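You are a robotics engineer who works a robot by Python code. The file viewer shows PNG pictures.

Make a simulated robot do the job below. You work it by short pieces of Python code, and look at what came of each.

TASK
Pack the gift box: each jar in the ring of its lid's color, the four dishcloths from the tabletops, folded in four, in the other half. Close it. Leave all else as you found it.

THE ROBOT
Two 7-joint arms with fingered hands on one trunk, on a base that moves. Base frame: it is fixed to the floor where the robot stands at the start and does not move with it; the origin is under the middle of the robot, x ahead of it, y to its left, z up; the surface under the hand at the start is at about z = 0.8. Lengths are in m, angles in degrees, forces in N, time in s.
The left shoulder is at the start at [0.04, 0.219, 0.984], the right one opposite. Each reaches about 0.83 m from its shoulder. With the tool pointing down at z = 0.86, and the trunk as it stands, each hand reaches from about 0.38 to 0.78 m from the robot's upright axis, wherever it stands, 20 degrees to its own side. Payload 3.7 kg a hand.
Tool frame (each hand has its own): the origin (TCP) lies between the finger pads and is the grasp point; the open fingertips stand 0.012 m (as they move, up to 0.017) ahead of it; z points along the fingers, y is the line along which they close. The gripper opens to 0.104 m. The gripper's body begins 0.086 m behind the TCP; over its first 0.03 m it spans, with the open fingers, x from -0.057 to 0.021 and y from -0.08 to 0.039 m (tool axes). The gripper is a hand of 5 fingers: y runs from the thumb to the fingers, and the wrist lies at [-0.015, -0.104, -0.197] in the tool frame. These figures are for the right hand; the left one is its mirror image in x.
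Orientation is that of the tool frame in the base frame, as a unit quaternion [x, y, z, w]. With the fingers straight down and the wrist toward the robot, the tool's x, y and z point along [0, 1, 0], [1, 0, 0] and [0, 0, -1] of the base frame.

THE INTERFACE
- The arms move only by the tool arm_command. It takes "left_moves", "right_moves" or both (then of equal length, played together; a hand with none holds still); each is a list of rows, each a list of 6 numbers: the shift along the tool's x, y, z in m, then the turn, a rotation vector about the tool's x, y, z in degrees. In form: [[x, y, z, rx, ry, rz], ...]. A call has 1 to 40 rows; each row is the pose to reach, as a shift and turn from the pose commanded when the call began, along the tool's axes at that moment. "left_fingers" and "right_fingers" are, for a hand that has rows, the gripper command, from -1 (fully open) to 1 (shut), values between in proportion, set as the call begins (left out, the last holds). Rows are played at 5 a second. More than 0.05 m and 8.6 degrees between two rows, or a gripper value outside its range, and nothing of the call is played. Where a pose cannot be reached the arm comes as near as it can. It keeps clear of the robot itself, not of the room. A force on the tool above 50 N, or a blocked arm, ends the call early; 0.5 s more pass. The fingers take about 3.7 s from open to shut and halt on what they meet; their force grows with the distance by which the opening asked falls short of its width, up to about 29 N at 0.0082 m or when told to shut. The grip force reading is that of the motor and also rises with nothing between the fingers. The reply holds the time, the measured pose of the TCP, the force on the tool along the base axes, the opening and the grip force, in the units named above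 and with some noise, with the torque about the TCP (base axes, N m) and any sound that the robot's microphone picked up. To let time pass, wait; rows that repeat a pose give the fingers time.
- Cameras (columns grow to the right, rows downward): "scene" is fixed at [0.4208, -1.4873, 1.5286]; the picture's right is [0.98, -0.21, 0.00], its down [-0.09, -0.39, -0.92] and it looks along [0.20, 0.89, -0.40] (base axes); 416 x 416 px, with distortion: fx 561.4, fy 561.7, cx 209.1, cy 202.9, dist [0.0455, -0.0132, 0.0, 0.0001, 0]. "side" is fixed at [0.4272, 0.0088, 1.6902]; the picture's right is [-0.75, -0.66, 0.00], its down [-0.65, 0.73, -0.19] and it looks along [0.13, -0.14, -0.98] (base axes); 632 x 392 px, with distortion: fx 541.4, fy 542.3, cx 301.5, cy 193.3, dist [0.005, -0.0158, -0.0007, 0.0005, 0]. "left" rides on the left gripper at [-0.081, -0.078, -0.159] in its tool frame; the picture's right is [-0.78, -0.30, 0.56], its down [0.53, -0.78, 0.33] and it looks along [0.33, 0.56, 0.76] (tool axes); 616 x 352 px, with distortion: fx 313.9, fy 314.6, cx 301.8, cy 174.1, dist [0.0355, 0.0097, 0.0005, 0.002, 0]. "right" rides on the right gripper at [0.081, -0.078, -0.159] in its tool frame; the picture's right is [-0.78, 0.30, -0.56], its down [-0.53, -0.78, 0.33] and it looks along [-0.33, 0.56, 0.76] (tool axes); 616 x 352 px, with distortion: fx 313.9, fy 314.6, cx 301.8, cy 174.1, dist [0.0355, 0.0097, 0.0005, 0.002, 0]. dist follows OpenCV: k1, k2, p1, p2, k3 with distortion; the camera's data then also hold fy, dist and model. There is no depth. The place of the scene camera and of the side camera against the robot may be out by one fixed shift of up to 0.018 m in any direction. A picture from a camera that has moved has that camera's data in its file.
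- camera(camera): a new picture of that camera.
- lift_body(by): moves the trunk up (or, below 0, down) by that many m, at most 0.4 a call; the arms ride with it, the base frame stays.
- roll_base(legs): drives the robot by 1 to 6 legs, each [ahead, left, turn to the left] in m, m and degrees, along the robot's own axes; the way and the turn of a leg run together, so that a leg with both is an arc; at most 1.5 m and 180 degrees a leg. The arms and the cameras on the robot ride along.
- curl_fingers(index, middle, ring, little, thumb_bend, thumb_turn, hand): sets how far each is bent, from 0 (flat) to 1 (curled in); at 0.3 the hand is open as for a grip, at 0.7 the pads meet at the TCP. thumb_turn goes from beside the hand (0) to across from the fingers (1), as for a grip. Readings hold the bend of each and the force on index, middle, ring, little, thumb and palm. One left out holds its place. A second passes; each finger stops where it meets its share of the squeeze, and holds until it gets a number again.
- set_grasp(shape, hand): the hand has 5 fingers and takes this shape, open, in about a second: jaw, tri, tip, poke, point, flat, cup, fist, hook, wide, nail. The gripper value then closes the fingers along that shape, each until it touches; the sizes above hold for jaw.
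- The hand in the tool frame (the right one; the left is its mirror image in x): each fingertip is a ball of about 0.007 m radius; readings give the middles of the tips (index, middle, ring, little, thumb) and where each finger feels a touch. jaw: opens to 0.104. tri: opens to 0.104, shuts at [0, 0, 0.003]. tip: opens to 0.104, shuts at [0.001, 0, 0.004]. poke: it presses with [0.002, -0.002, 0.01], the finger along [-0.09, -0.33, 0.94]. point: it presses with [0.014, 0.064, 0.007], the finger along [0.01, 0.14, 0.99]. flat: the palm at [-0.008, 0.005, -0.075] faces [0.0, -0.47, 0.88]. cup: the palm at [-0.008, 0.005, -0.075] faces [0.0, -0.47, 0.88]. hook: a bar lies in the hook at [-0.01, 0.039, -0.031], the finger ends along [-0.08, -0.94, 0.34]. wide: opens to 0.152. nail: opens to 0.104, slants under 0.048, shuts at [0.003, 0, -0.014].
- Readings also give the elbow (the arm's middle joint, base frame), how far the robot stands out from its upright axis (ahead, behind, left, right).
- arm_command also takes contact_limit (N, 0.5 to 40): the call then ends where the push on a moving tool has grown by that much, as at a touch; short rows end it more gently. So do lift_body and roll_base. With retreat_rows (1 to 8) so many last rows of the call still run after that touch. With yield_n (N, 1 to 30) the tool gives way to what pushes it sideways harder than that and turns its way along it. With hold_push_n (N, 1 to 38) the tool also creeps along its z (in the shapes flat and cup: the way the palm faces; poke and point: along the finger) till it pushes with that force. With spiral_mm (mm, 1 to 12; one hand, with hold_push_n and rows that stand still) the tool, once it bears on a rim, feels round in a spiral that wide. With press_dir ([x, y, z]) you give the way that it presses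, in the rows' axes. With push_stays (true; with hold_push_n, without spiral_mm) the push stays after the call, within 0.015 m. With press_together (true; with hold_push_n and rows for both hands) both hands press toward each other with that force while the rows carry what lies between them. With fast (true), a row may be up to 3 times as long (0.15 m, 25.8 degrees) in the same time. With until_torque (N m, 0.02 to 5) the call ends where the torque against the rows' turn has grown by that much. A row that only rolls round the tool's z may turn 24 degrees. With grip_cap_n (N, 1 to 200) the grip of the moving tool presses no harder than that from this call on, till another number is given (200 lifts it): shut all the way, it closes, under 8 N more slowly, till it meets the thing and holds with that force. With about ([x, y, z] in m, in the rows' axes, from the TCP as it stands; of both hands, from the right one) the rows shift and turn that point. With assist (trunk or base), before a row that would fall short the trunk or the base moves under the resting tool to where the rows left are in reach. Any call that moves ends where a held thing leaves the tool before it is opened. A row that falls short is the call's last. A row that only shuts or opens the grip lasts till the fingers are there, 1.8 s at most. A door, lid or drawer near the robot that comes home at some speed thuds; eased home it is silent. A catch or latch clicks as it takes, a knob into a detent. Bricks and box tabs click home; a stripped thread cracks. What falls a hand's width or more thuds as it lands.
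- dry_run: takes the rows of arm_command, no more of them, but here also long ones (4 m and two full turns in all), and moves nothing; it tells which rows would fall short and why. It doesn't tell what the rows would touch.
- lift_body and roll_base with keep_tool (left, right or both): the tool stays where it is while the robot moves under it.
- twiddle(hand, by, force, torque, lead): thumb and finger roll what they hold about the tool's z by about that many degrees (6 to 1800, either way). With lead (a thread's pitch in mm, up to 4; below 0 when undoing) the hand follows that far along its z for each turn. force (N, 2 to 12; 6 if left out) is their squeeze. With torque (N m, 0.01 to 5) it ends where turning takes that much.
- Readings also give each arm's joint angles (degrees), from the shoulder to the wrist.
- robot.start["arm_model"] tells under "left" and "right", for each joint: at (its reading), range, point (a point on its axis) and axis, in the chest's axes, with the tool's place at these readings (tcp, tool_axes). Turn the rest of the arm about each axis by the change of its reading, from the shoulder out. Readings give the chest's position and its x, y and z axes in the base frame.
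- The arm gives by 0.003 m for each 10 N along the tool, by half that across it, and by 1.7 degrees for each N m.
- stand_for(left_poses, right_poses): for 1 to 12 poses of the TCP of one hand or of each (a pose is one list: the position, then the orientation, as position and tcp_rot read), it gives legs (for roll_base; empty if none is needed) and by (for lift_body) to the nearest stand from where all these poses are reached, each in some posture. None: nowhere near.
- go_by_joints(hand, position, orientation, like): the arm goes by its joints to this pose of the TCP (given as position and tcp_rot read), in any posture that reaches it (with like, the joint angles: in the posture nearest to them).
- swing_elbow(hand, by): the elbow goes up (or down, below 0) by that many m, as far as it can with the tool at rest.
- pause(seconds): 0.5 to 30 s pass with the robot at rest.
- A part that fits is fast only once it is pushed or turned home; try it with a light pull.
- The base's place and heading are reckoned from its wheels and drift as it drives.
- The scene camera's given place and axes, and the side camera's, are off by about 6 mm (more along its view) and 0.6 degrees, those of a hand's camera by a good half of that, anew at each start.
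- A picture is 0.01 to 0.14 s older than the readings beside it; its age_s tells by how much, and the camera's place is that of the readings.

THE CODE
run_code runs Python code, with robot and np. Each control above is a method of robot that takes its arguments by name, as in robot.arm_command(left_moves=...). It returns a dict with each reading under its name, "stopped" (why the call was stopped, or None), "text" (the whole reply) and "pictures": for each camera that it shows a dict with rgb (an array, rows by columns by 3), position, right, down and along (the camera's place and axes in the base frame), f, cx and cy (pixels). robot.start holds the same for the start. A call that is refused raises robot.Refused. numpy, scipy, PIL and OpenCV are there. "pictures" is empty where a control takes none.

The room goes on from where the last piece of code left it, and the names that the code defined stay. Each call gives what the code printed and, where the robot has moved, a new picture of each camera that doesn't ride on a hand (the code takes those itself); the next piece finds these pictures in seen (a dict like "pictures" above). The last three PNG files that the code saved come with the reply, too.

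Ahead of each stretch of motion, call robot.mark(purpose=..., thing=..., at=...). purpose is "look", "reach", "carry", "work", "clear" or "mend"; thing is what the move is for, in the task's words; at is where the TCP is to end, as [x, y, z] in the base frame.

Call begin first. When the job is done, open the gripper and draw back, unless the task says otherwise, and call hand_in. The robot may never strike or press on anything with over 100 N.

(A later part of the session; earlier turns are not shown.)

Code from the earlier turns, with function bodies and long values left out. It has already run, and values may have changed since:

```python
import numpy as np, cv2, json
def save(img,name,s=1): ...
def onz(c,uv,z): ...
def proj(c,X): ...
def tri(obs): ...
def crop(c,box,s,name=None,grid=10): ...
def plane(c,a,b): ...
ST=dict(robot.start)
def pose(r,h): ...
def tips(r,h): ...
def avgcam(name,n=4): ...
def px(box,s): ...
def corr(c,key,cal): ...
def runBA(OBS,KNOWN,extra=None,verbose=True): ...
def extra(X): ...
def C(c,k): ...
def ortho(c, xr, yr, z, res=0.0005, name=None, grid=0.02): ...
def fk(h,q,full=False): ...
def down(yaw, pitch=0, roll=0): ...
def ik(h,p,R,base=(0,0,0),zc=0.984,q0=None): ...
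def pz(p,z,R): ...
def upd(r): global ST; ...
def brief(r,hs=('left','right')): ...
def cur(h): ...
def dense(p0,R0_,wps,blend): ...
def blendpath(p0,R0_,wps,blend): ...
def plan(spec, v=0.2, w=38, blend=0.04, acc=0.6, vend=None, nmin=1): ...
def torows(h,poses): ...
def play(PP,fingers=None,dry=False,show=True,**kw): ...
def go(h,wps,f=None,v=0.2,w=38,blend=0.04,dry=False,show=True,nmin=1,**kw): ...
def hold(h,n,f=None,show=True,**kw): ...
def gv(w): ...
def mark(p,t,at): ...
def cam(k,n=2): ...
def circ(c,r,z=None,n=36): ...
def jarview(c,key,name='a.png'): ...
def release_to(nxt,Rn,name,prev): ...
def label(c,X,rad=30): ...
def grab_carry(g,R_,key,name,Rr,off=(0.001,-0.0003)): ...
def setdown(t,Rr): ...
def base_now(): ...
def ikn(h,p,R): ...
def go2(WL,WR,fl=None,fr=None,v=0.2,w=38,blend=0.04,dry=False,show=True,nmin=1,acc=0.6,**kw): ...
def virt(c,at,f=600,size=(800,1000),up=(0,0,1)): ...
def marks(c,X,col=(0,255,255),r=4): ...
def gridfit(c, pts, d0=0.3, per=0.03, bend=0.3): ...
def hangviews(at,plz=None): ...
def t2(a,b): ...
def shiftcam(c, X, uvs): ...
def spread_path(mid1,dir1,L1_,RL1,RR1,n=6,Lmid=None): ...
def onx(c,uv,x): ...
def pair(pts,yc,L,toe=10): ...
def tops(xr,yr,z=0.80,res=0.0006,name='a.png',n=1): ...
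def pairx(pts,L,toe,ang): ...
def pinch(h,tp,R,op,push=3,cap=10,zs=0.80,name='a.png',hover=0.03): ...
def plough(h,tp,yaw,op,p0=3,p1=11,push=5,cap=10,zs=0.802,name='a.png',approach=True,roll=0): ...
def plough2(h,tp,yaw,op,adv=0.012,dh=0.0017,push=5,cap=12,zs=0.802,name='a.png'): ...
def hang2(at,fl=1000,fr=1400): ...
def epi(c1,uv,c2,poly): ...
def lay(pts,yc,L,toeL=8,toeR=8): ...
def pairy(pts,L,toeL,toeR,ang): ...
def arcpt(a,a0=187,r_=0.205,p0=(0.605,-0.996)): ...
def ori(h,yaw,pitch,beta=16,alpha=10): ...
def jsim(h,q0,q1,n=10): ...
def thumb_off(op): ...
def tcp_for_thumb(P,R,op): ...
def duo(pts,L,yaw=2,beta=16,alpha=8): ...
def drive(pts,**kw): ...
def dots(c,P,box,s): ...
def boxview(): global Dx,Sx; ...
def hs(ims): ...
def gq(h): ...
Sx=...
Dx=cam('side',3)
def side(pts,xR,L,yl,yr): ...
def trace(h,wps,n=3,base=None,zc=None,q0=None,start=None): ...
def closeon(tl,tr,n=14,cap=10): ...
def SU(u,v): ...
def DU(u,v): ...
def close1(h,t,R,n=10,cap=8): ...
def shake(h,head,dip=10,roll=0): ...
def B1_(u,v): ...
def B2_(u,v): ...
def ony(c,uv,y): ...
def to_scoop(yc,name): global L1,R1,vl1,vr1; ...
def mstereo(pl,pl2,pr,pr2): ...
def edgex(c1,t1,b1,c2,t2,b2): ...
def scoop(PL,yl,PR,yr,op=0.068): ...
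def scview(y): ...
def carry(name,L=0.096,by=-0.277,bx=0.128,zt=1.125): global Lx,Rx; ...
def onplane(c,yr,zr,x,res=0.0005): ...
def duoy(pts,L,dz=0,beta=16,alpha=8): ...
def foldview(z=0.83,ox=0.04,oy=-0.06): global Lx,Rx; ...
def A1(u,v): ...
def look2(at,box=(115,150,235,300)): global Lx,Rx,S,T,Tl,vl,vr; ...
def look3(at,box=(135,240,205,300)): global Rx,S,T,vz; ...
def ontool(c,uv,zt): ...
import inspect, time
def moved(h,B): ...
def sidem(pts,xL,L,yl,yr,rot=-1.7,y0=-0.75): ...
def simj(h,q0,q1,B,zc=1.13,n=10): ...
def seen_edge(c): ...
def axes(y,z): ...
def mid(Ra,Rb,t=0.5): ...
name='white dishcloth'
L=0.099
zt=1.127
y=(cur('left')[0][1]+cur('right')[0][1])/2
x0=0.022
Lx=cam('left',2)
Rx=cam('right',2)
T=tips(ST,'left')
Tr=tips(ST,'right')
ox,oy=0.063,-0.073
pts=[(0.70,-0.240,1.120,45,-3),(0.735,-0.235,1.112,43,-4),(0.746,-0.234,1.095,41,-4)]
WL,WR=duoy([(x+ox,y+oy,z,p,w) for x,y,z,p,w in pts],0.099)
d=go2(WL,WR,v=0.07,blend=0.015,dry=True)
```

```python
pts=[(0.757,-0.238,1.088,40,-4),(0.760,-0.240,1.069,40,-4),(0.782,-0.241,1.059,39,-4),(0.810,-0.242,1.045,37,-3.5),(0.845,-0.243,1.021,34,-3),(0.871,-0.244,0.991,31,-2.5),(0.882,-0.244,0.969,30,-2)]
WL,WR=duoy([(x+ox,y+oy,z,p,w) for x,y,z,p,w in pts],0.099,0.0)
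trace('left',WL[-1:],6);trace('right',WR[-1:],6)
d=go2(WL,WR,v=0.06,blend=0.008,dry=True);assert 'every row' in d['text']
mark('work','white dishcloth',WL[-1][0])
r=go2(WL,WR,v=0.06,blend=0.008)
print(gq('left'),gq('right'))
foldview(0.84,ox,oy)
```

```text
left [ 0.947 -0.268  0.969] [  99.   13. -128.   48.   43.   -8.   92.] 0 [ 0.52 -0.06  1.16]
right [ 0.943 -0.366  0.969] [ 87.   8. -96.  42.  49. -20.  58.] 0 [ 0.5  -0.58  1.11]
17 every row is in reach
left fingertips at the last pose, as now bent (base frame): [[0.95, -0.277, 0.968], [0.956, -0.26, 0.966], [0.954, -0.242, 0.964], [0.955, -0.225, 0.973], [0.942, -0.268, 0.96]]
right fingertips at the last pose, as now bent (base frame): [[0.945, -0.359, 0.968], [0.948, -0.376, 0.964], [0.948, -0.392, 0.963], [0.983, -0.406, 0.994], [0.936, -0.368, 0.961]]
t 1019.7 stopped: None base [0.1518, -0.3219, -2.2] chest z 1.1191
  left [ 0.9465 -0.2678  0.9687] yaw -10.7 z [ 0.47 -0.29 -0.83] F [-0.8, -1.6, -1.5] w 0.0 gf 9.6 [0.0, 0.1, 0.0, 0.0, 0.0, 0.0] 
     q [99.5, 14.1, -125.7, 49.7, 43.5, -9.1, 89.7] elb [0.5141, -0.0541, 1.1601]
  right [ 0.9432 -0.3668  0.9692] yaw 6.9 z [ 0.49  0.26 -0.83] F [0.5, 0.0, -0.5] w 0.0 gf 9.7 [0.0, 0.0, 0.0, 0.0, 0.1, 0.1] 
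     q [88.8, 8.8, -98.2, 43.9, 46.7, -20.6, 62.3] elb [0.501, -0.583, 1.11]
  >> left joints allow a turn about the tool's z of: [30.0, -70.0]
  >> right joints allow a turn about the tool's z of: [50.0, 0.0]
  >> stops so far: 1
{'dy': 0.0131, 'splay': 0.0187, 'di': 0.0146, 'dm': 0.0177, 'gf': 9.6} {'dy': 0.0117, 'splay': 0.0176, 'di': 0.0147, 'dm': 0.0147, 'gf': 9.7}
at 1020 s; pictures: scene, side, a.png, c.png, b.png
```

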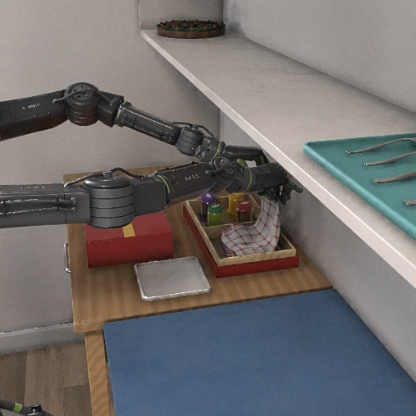

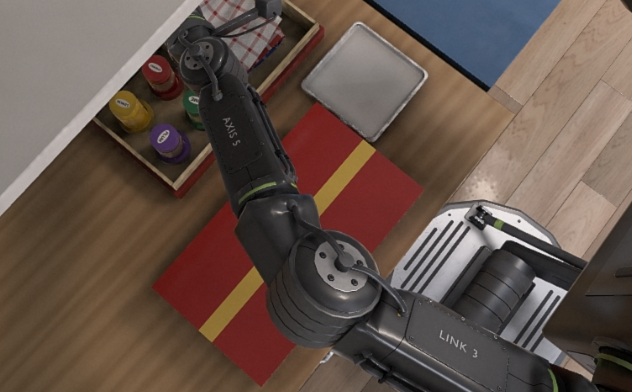

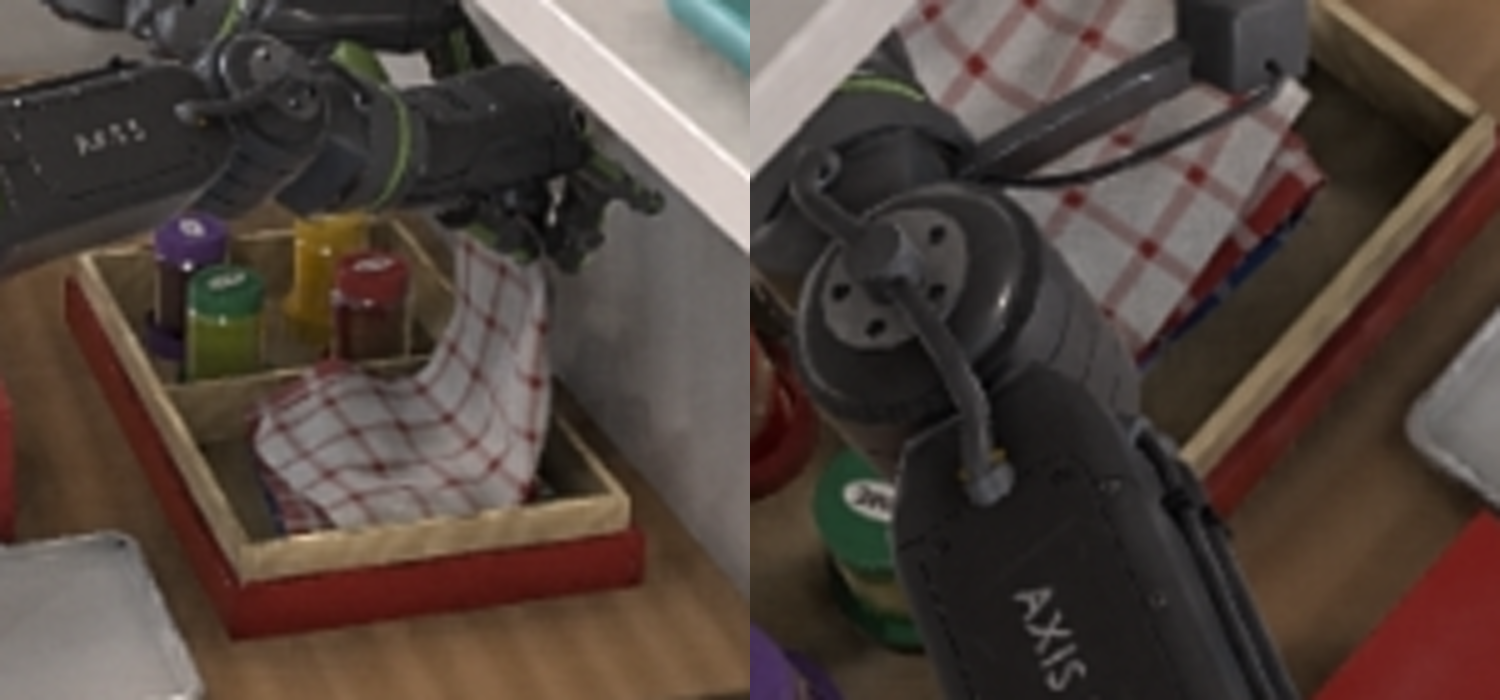

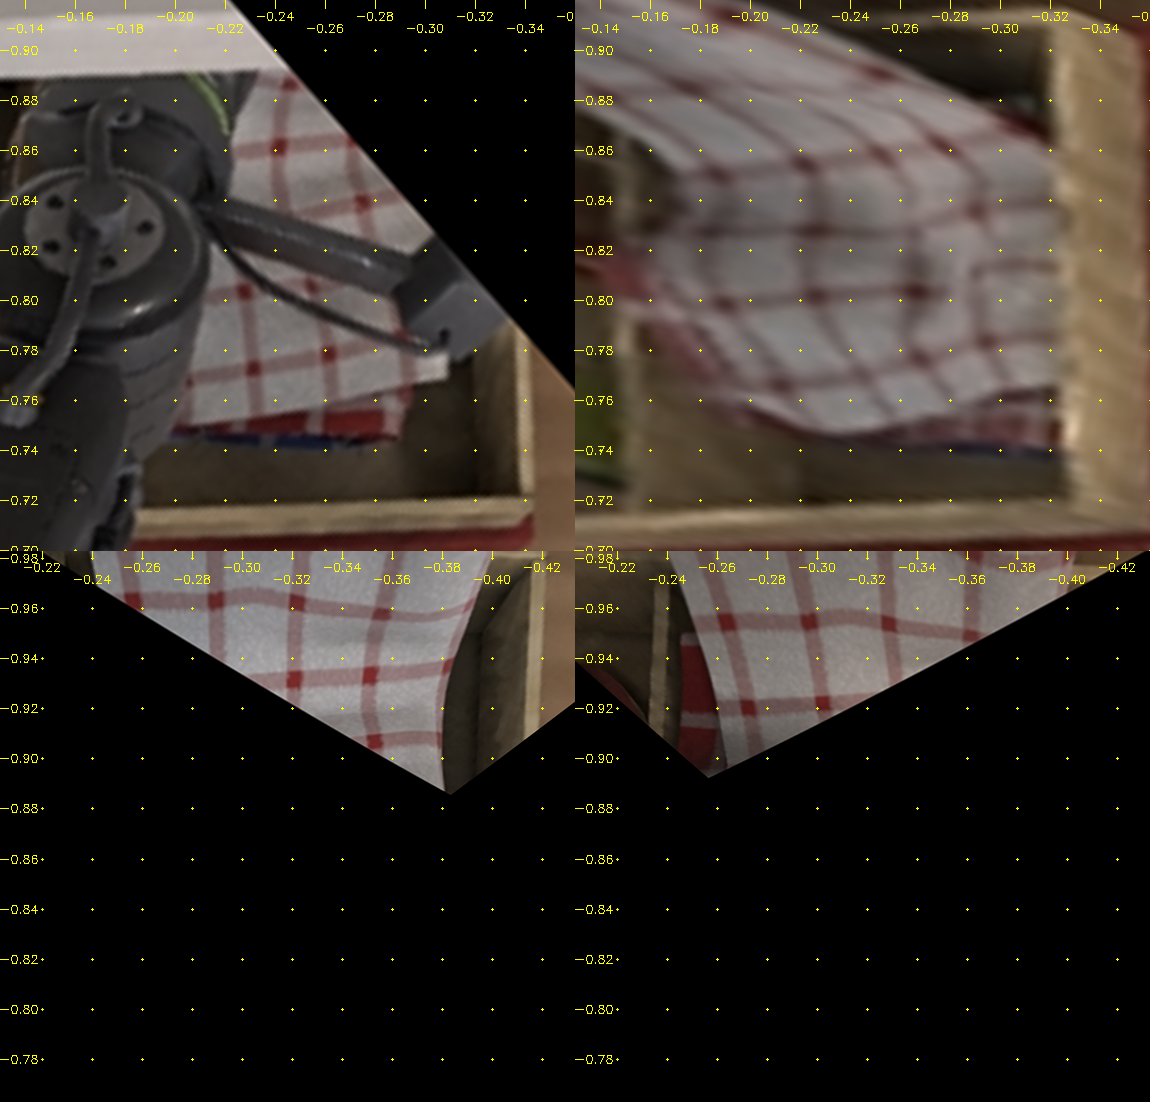

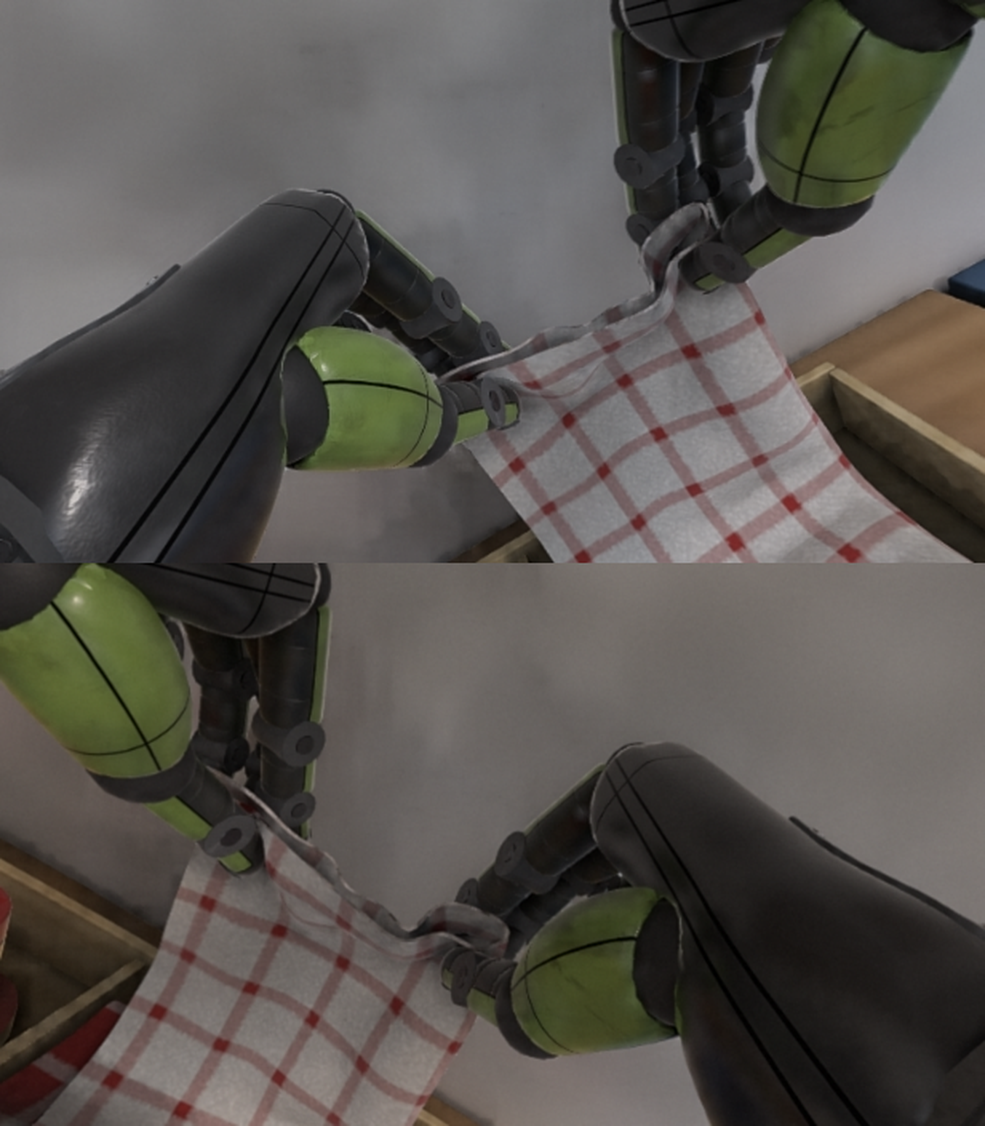

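```python
pts=[(0.878,-0.244,0.950,30,-1),(0.858,-0.244,0.921,30,0),(0.824,-0.245,0.899,30,1),(0.799,-0.246,0.890,30,2)]
WL,WR=duoy([(x+ox,y+oy,z,p,w) for x,y,z,p,w in pts],0.099,0.0)
d=go2(WL,WR,v=0.06,blend=0.012,dry=True);assert 'every row' in d['text']
mark('work','white dishcloth',WL[-1][0])
r=go2(WL,WR,v=0.06,blend=0.012)
print(gq('left'),gq('right'))
foldview(0.845,ox,oy)
```

```text
11 every row is in reach
left fingertips at the last pose, as now bent (base frame): [[0.865, -0.278, 0.889], [0.869, -0.261, 0.887], [0.866, -0.244, 0.885], [0.866, -0.227, 0.894], [0.855, -0.27, 0.881]]
right fingertips at the last pose, as now bent (base frame): [[0.865, -0.36, 0.888], [0.869, -0.378, 0.885], [0.871, -0.394, 0.884], [0.906, -0.406, 0.915], [0.857, -0.37, 0.882]]
t 1023.5 stopped: None base [0.1518, -0.3219, -2.2] chest z 1.1236
  left [ 0.8606 -0.2699  0.8903] yaw -7.1 z [ 0.49 -0.26 -0.83] F [-0.9, -1.6, -1.1] w 0.0 gf 9.8 [0.0, 0.0, 0.1, 0.1, 0.0, 0.0] 
     q [83.4, 28.3, -103.2, 78.6, 8.6, -35.1, 101.1] elb [0.4938, 0.019, 1.0871]
  right [ 0.8636 -0.3689  0.8892] yaw 10.9 z [ 0.47  0.29 -0.83] F [0.2, 0.3, -0.3] w 0.0 gf 10.5 [0.0, 0.0, 0.1, 0.0, 0.0, 0.0] 
     q [73.2, 22.3, -85.7, 70.9, 15.7, -28.6, 76.8] elb [0.4711, -0.6541, 1.039]
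  >> left joints allow a turn about the tool's z of: [90.0, -120.0]
  >> right joints allow a turn about the tool's z of: [110.0, -70.0]
  >> stops so far: 1
{'dy': 0.0149, 'splay': 0.0187, 'di': 0.0164, 'dm': 0.019, 'gf': 9.8} {'dy': 0.0115, 'splay': 0.0186, 'di': 0.0147, 'dm': 0.0151, 'gf': 10.5}
at 1024 s; pictures: scene, side, a.png, c.png, b.png
```

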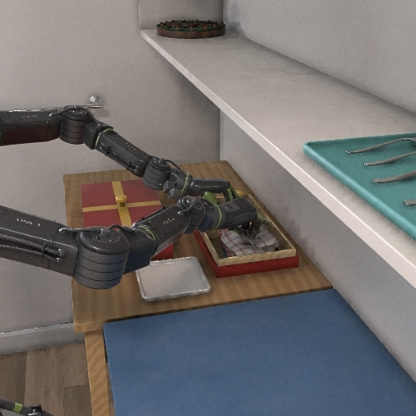

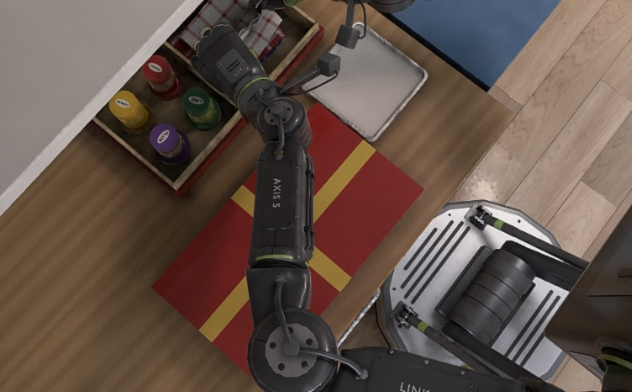

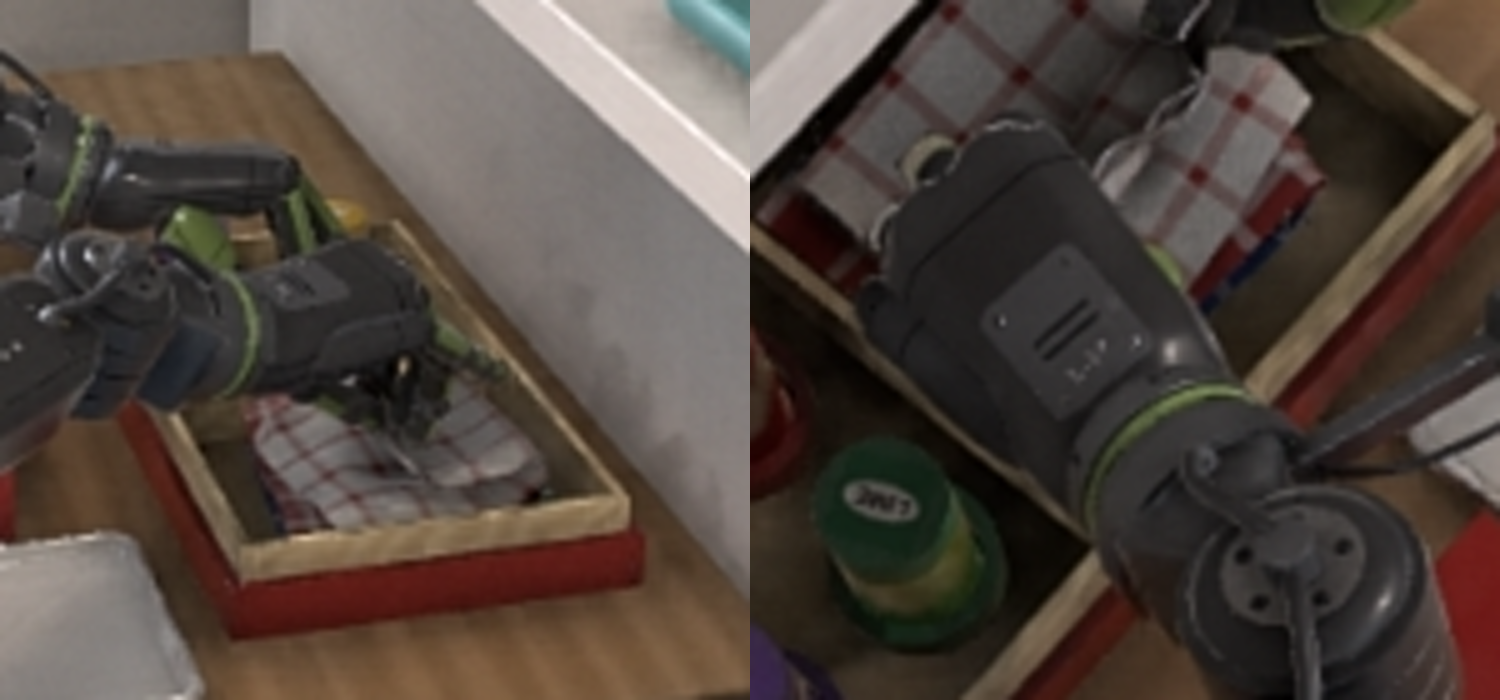

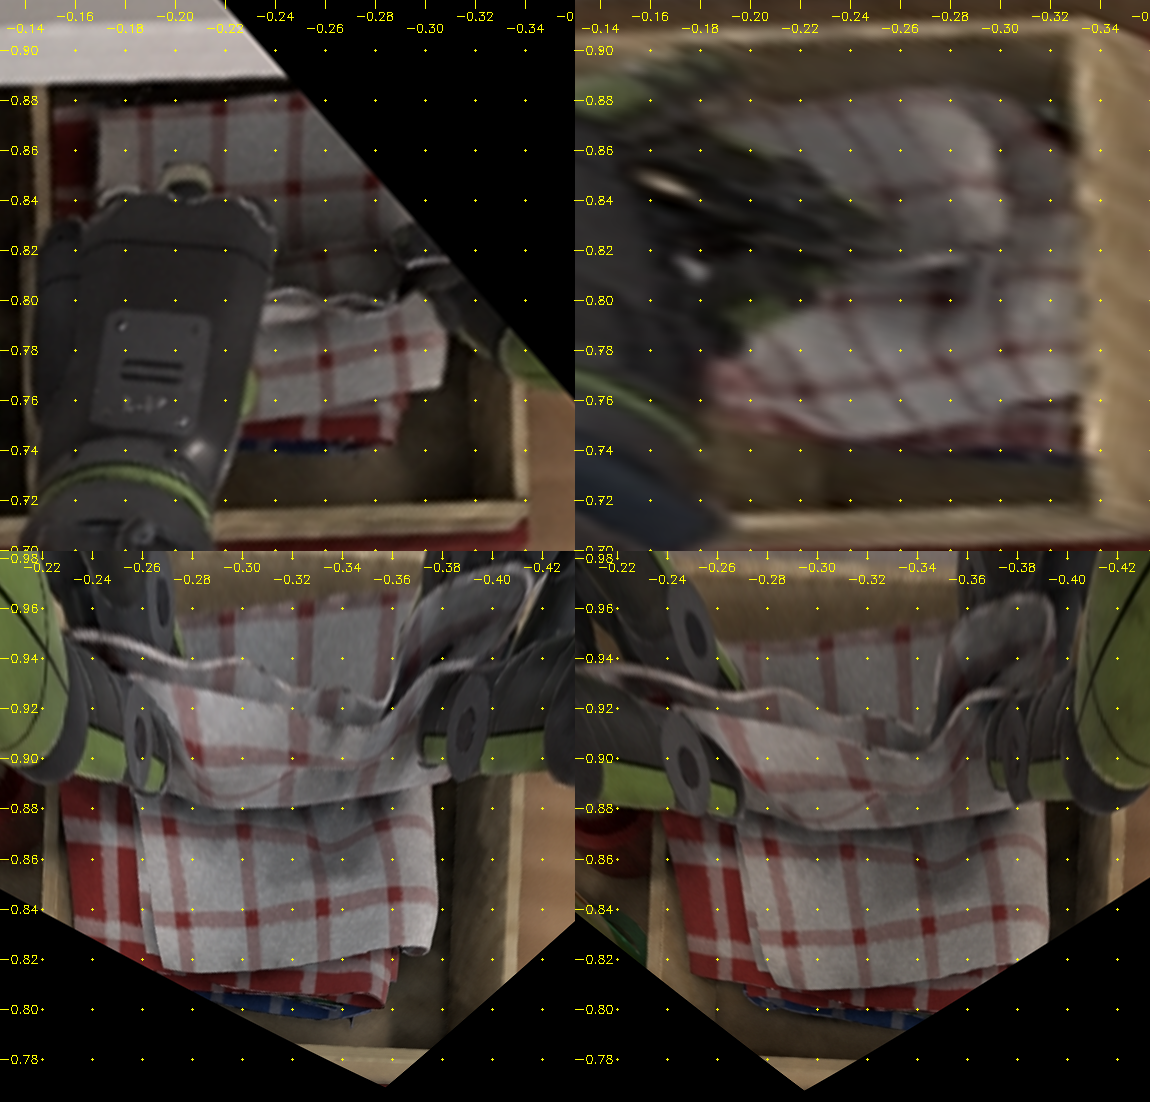

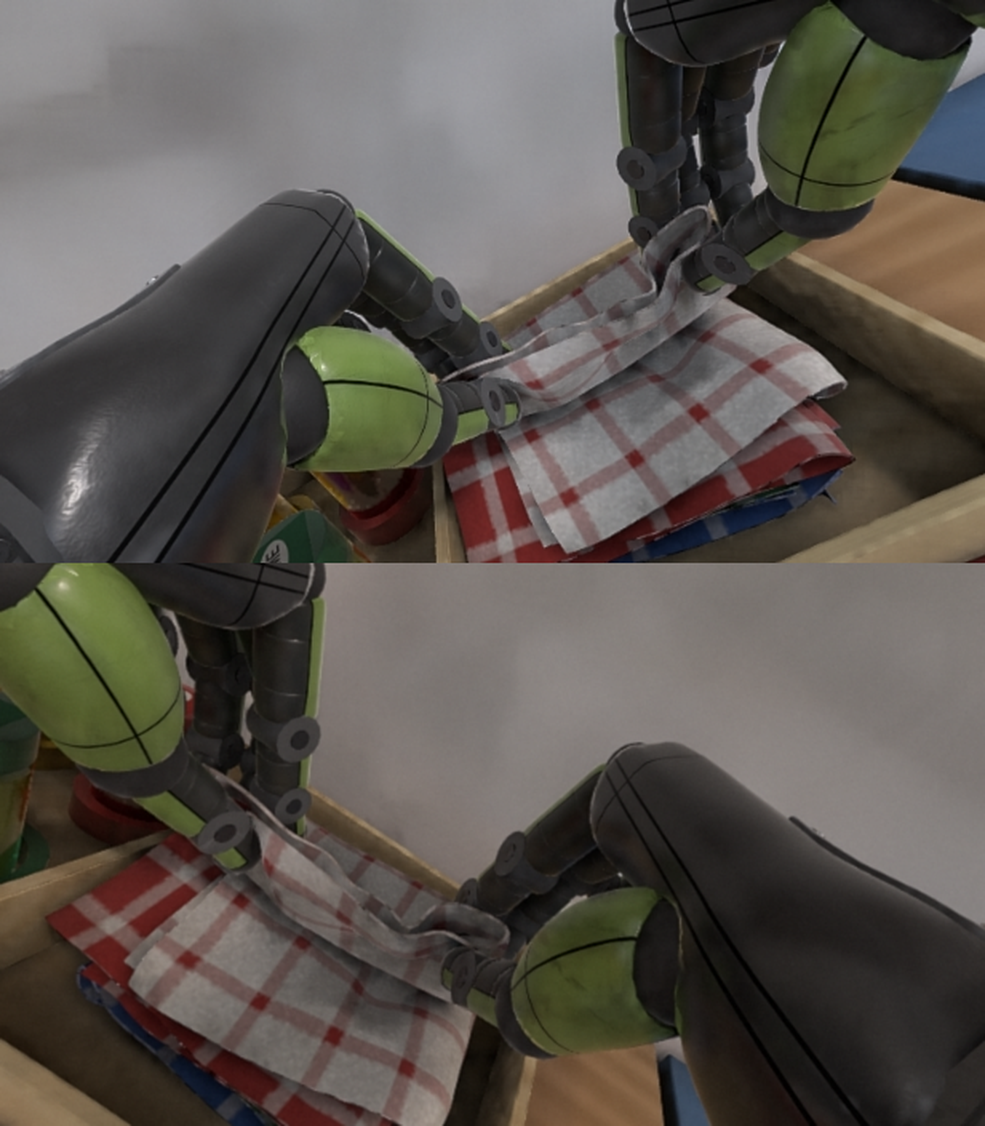

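```python
mark('clear','white dishcloth',[0.715+ox,-0.25+oy,0.985])
pl,Rl=cur('left');pr,Rr=cur('right')
PP={'left':[(pl+np.array([-0.006,-0.002,0.001])*(i+1)/5,Rl) for i in range(5)],'right':[(pr+np.array([-0.006,-0.002,0.001])*(i+1)/5,Rr) for i in range(5)]}
r=play(PP,{'left':gv(0.032),'right':gv(0.032)},show=False)
pts=[(0.767,-0.249,0.896,27,2),(0.74,-0.25,0.924,22,1),(0.705,-0.252,0.99,15,-1)]
WL,WR=duoy([(x+ox,y+oy,z,p,w) for x,y,z,p,w in pts],0.104)
d=go2(WL,WR,v=0.1,blend=0.015,dry=True);assert 'every row' in d['text']
r=go2(WL,WR,v=0.1,blend=0.015)
foldview(0.845,ox,oy)
```

```text
8 every row is in reach
left fingertips at the last pose, as now bent (base frame): [[0.79, -0.284, 0.994], [0.794, -0.268, 0.991], [0.797, -0.251, 0.991], [0.799, -0.233, 0.999], [0.747, -0.271, 0.98]]
right fingertips at the last pose, as now bent (base frame): [[0.788, -0.368, 0.994], [0.791, -0.384, 0.99], [0.793, -0.4, 0.99], [0.796, -0.417, 0.999], [0.744, -0.379, 0.98]]
t 1026.9 stopped: None base [0.1518, -0.3219, -2.2] chest z 1.1273
  left [ 0.7685 -0.2743  0.9892] yaw -9.0 z [ 0.24 -0.28 -0.93] F [-0.9, -1.9, -1.5] w 0.032 gf 0.1 [0.1, 0.0, 0.1, 0.0, 0.1, 0.1] 
     q [105.9, 35.7, -109.3, 98.8, 50.2, -42.5, 83.5] elb [0.4691, 0.0563, 1.1949]
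  right [ 0.7663 -0.377   0.9899] yaw 7.2 z [ 0.26  0.27 -0.93] F [0.5, -0.5, -0.9] w 0.0314 gf 0.2 [0.0, 0.0, 0.0, 0.1, 0.0, 0.1] 
     q [89.9, 32.3, -87.6, 96.0, 47.2, -53.1, 71.2] elb [0.4589, -0.705, 1.128]
  >> left joints allow a turn about the tool's z of: [20.0, -140.0]
  >> right joints allow a turn about the tool's z of: [130.0, -30.0]
  >> stops so far: 1
at 1027 s; pictures: scene, side, a.png, c.png, b.png
```

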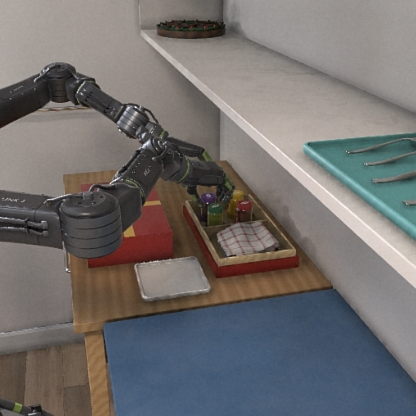

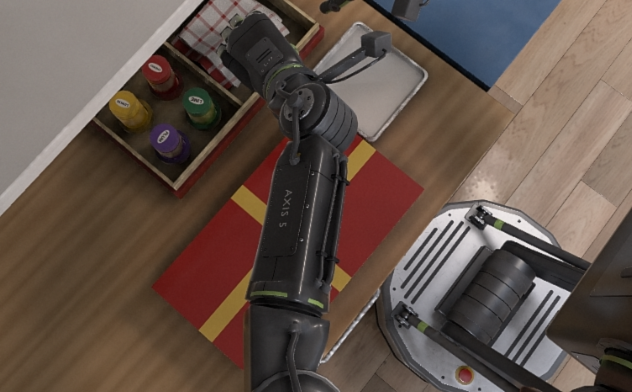

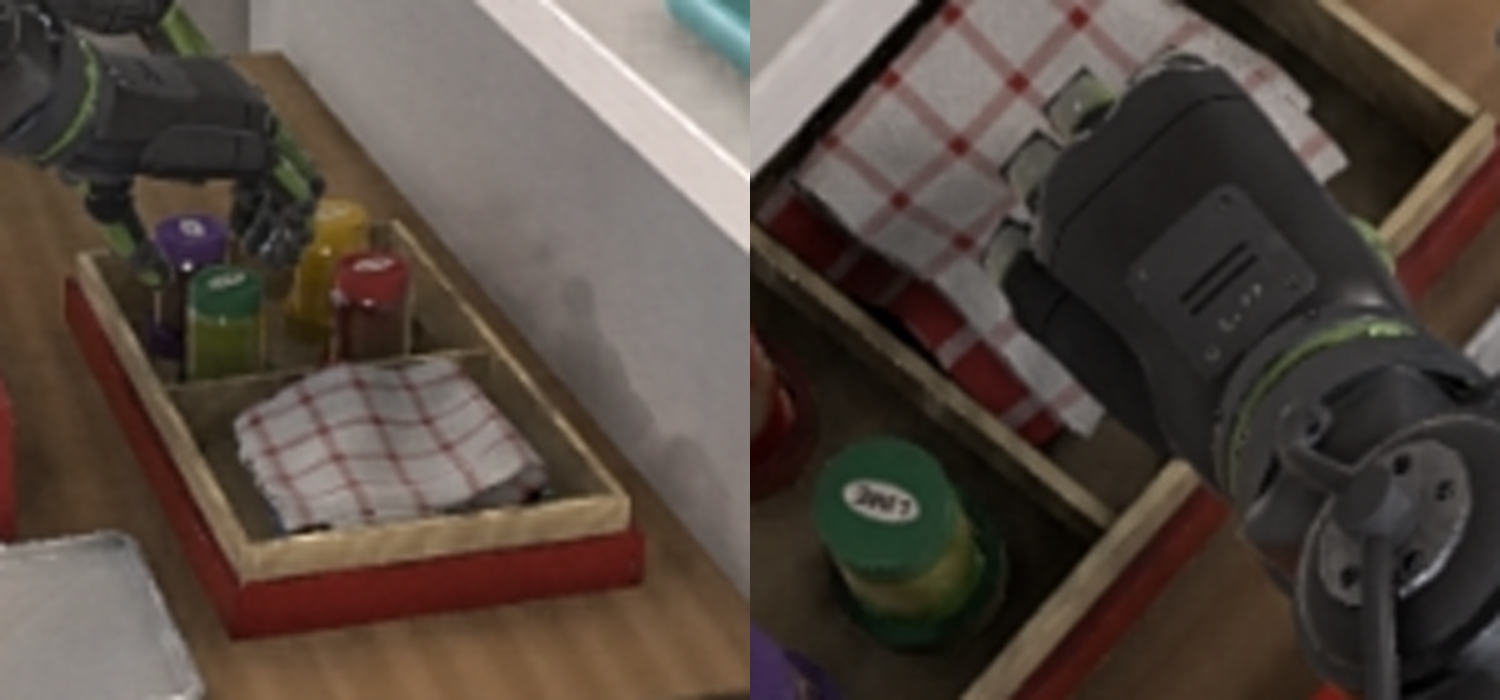

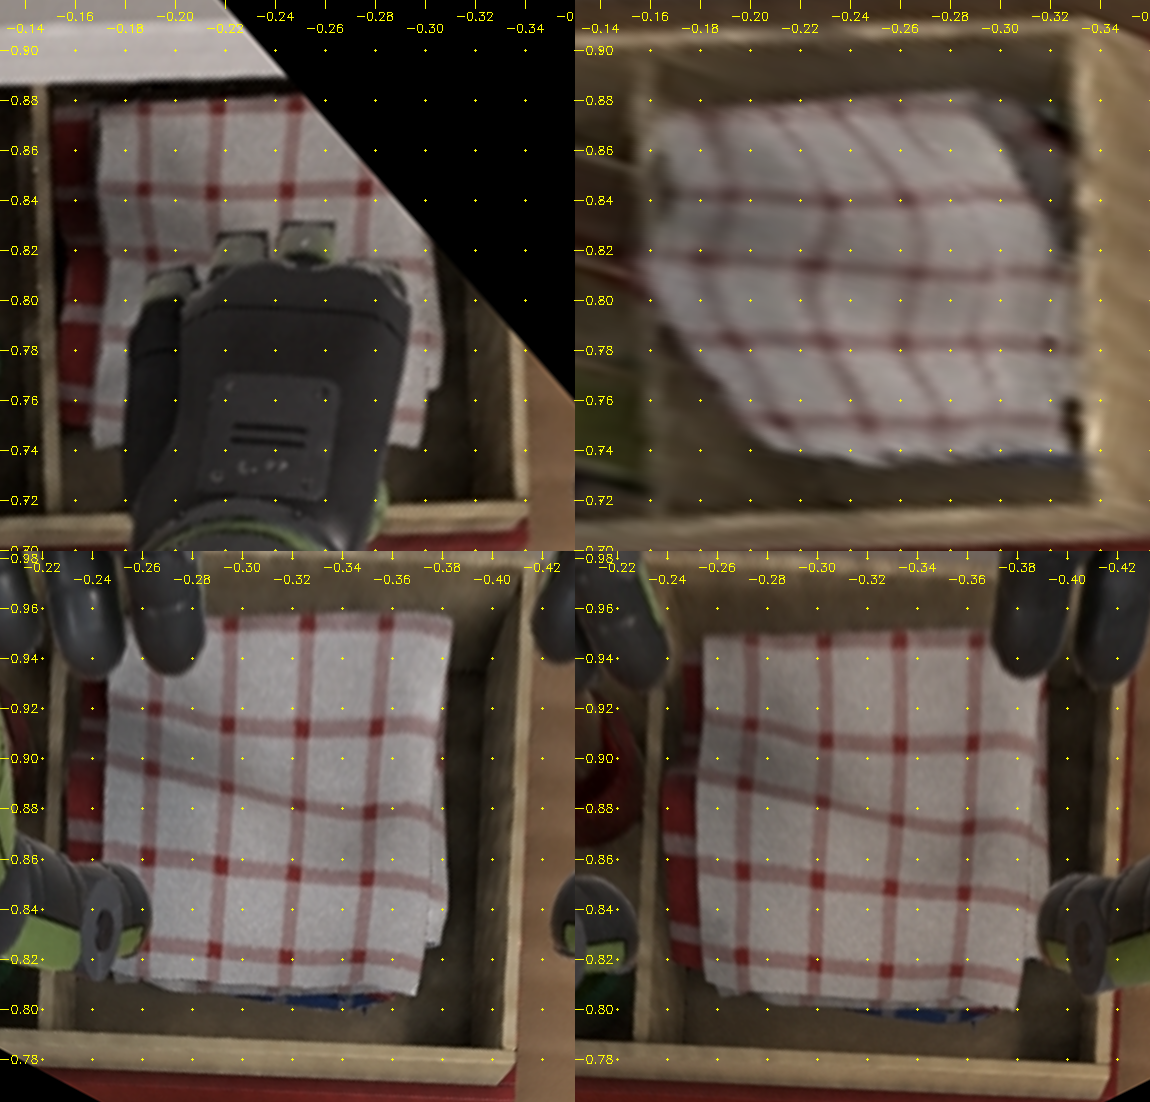

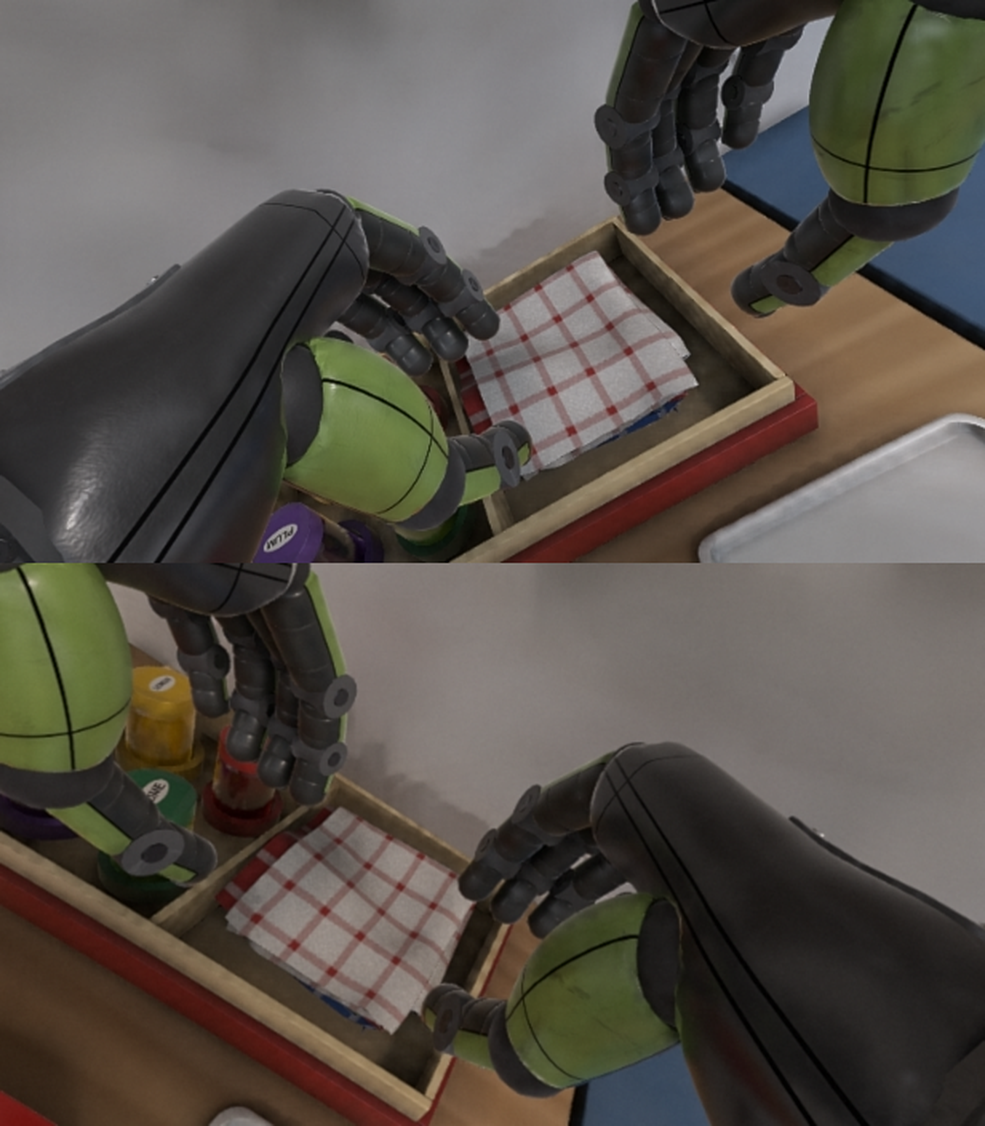

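```python
import time
S=cam('side',3);Sc=cam('scene',3);L=cam('left');R_=cam('right')
save(S['rgb'],'a.png',2);save(Sc['rgb'],'b.png',2);save(np.vstack([L['rgb'],R_['rgb']]),'c.png',1.5)
brief(ST)
```

```text
t 1026.9 stopped: None base [0.1518, -0.3219, -2.2] chest z 1.1273
  left [ 0.7685 -0.2743  0.9892] yaw -9.0 z [ 0.24 -0.28 -0.93] F [-0.9, -1.9, -1.5] w 0.032 gf 0.1 [0.1, 0.0, 0.1, 0.0, 0.1, 0.1] 
     q [105.9, 35.7, -109.3, 98.8, 50.2, -42.5, 83.5] elb [0.4691, 0.0563, 1.1949]
  right [ 0.7663 -0.377   0.9899] yaw 7.2 z [ 0.26  0.27 -0.93] F [0.5, -0.5, -0.9] w 0.0314 gf 0.2 [0.0, 0.0, 0.0, 0.1, 0.0, 0.1] 
     q [89.9, 32.3, -87.6, 96.0, 47.2, -53.1, 71.2] elb [0.4589, -0.705, 1.128]
  >> left joints allow a turn about the tool's z of: [20.0, -140.0]
  >> right joints allow a turn about the tool's z of: [130.0, -30.0]
  >> stops so far: 1
at 1027 s; pictures: a.png, b.png, c.png
```

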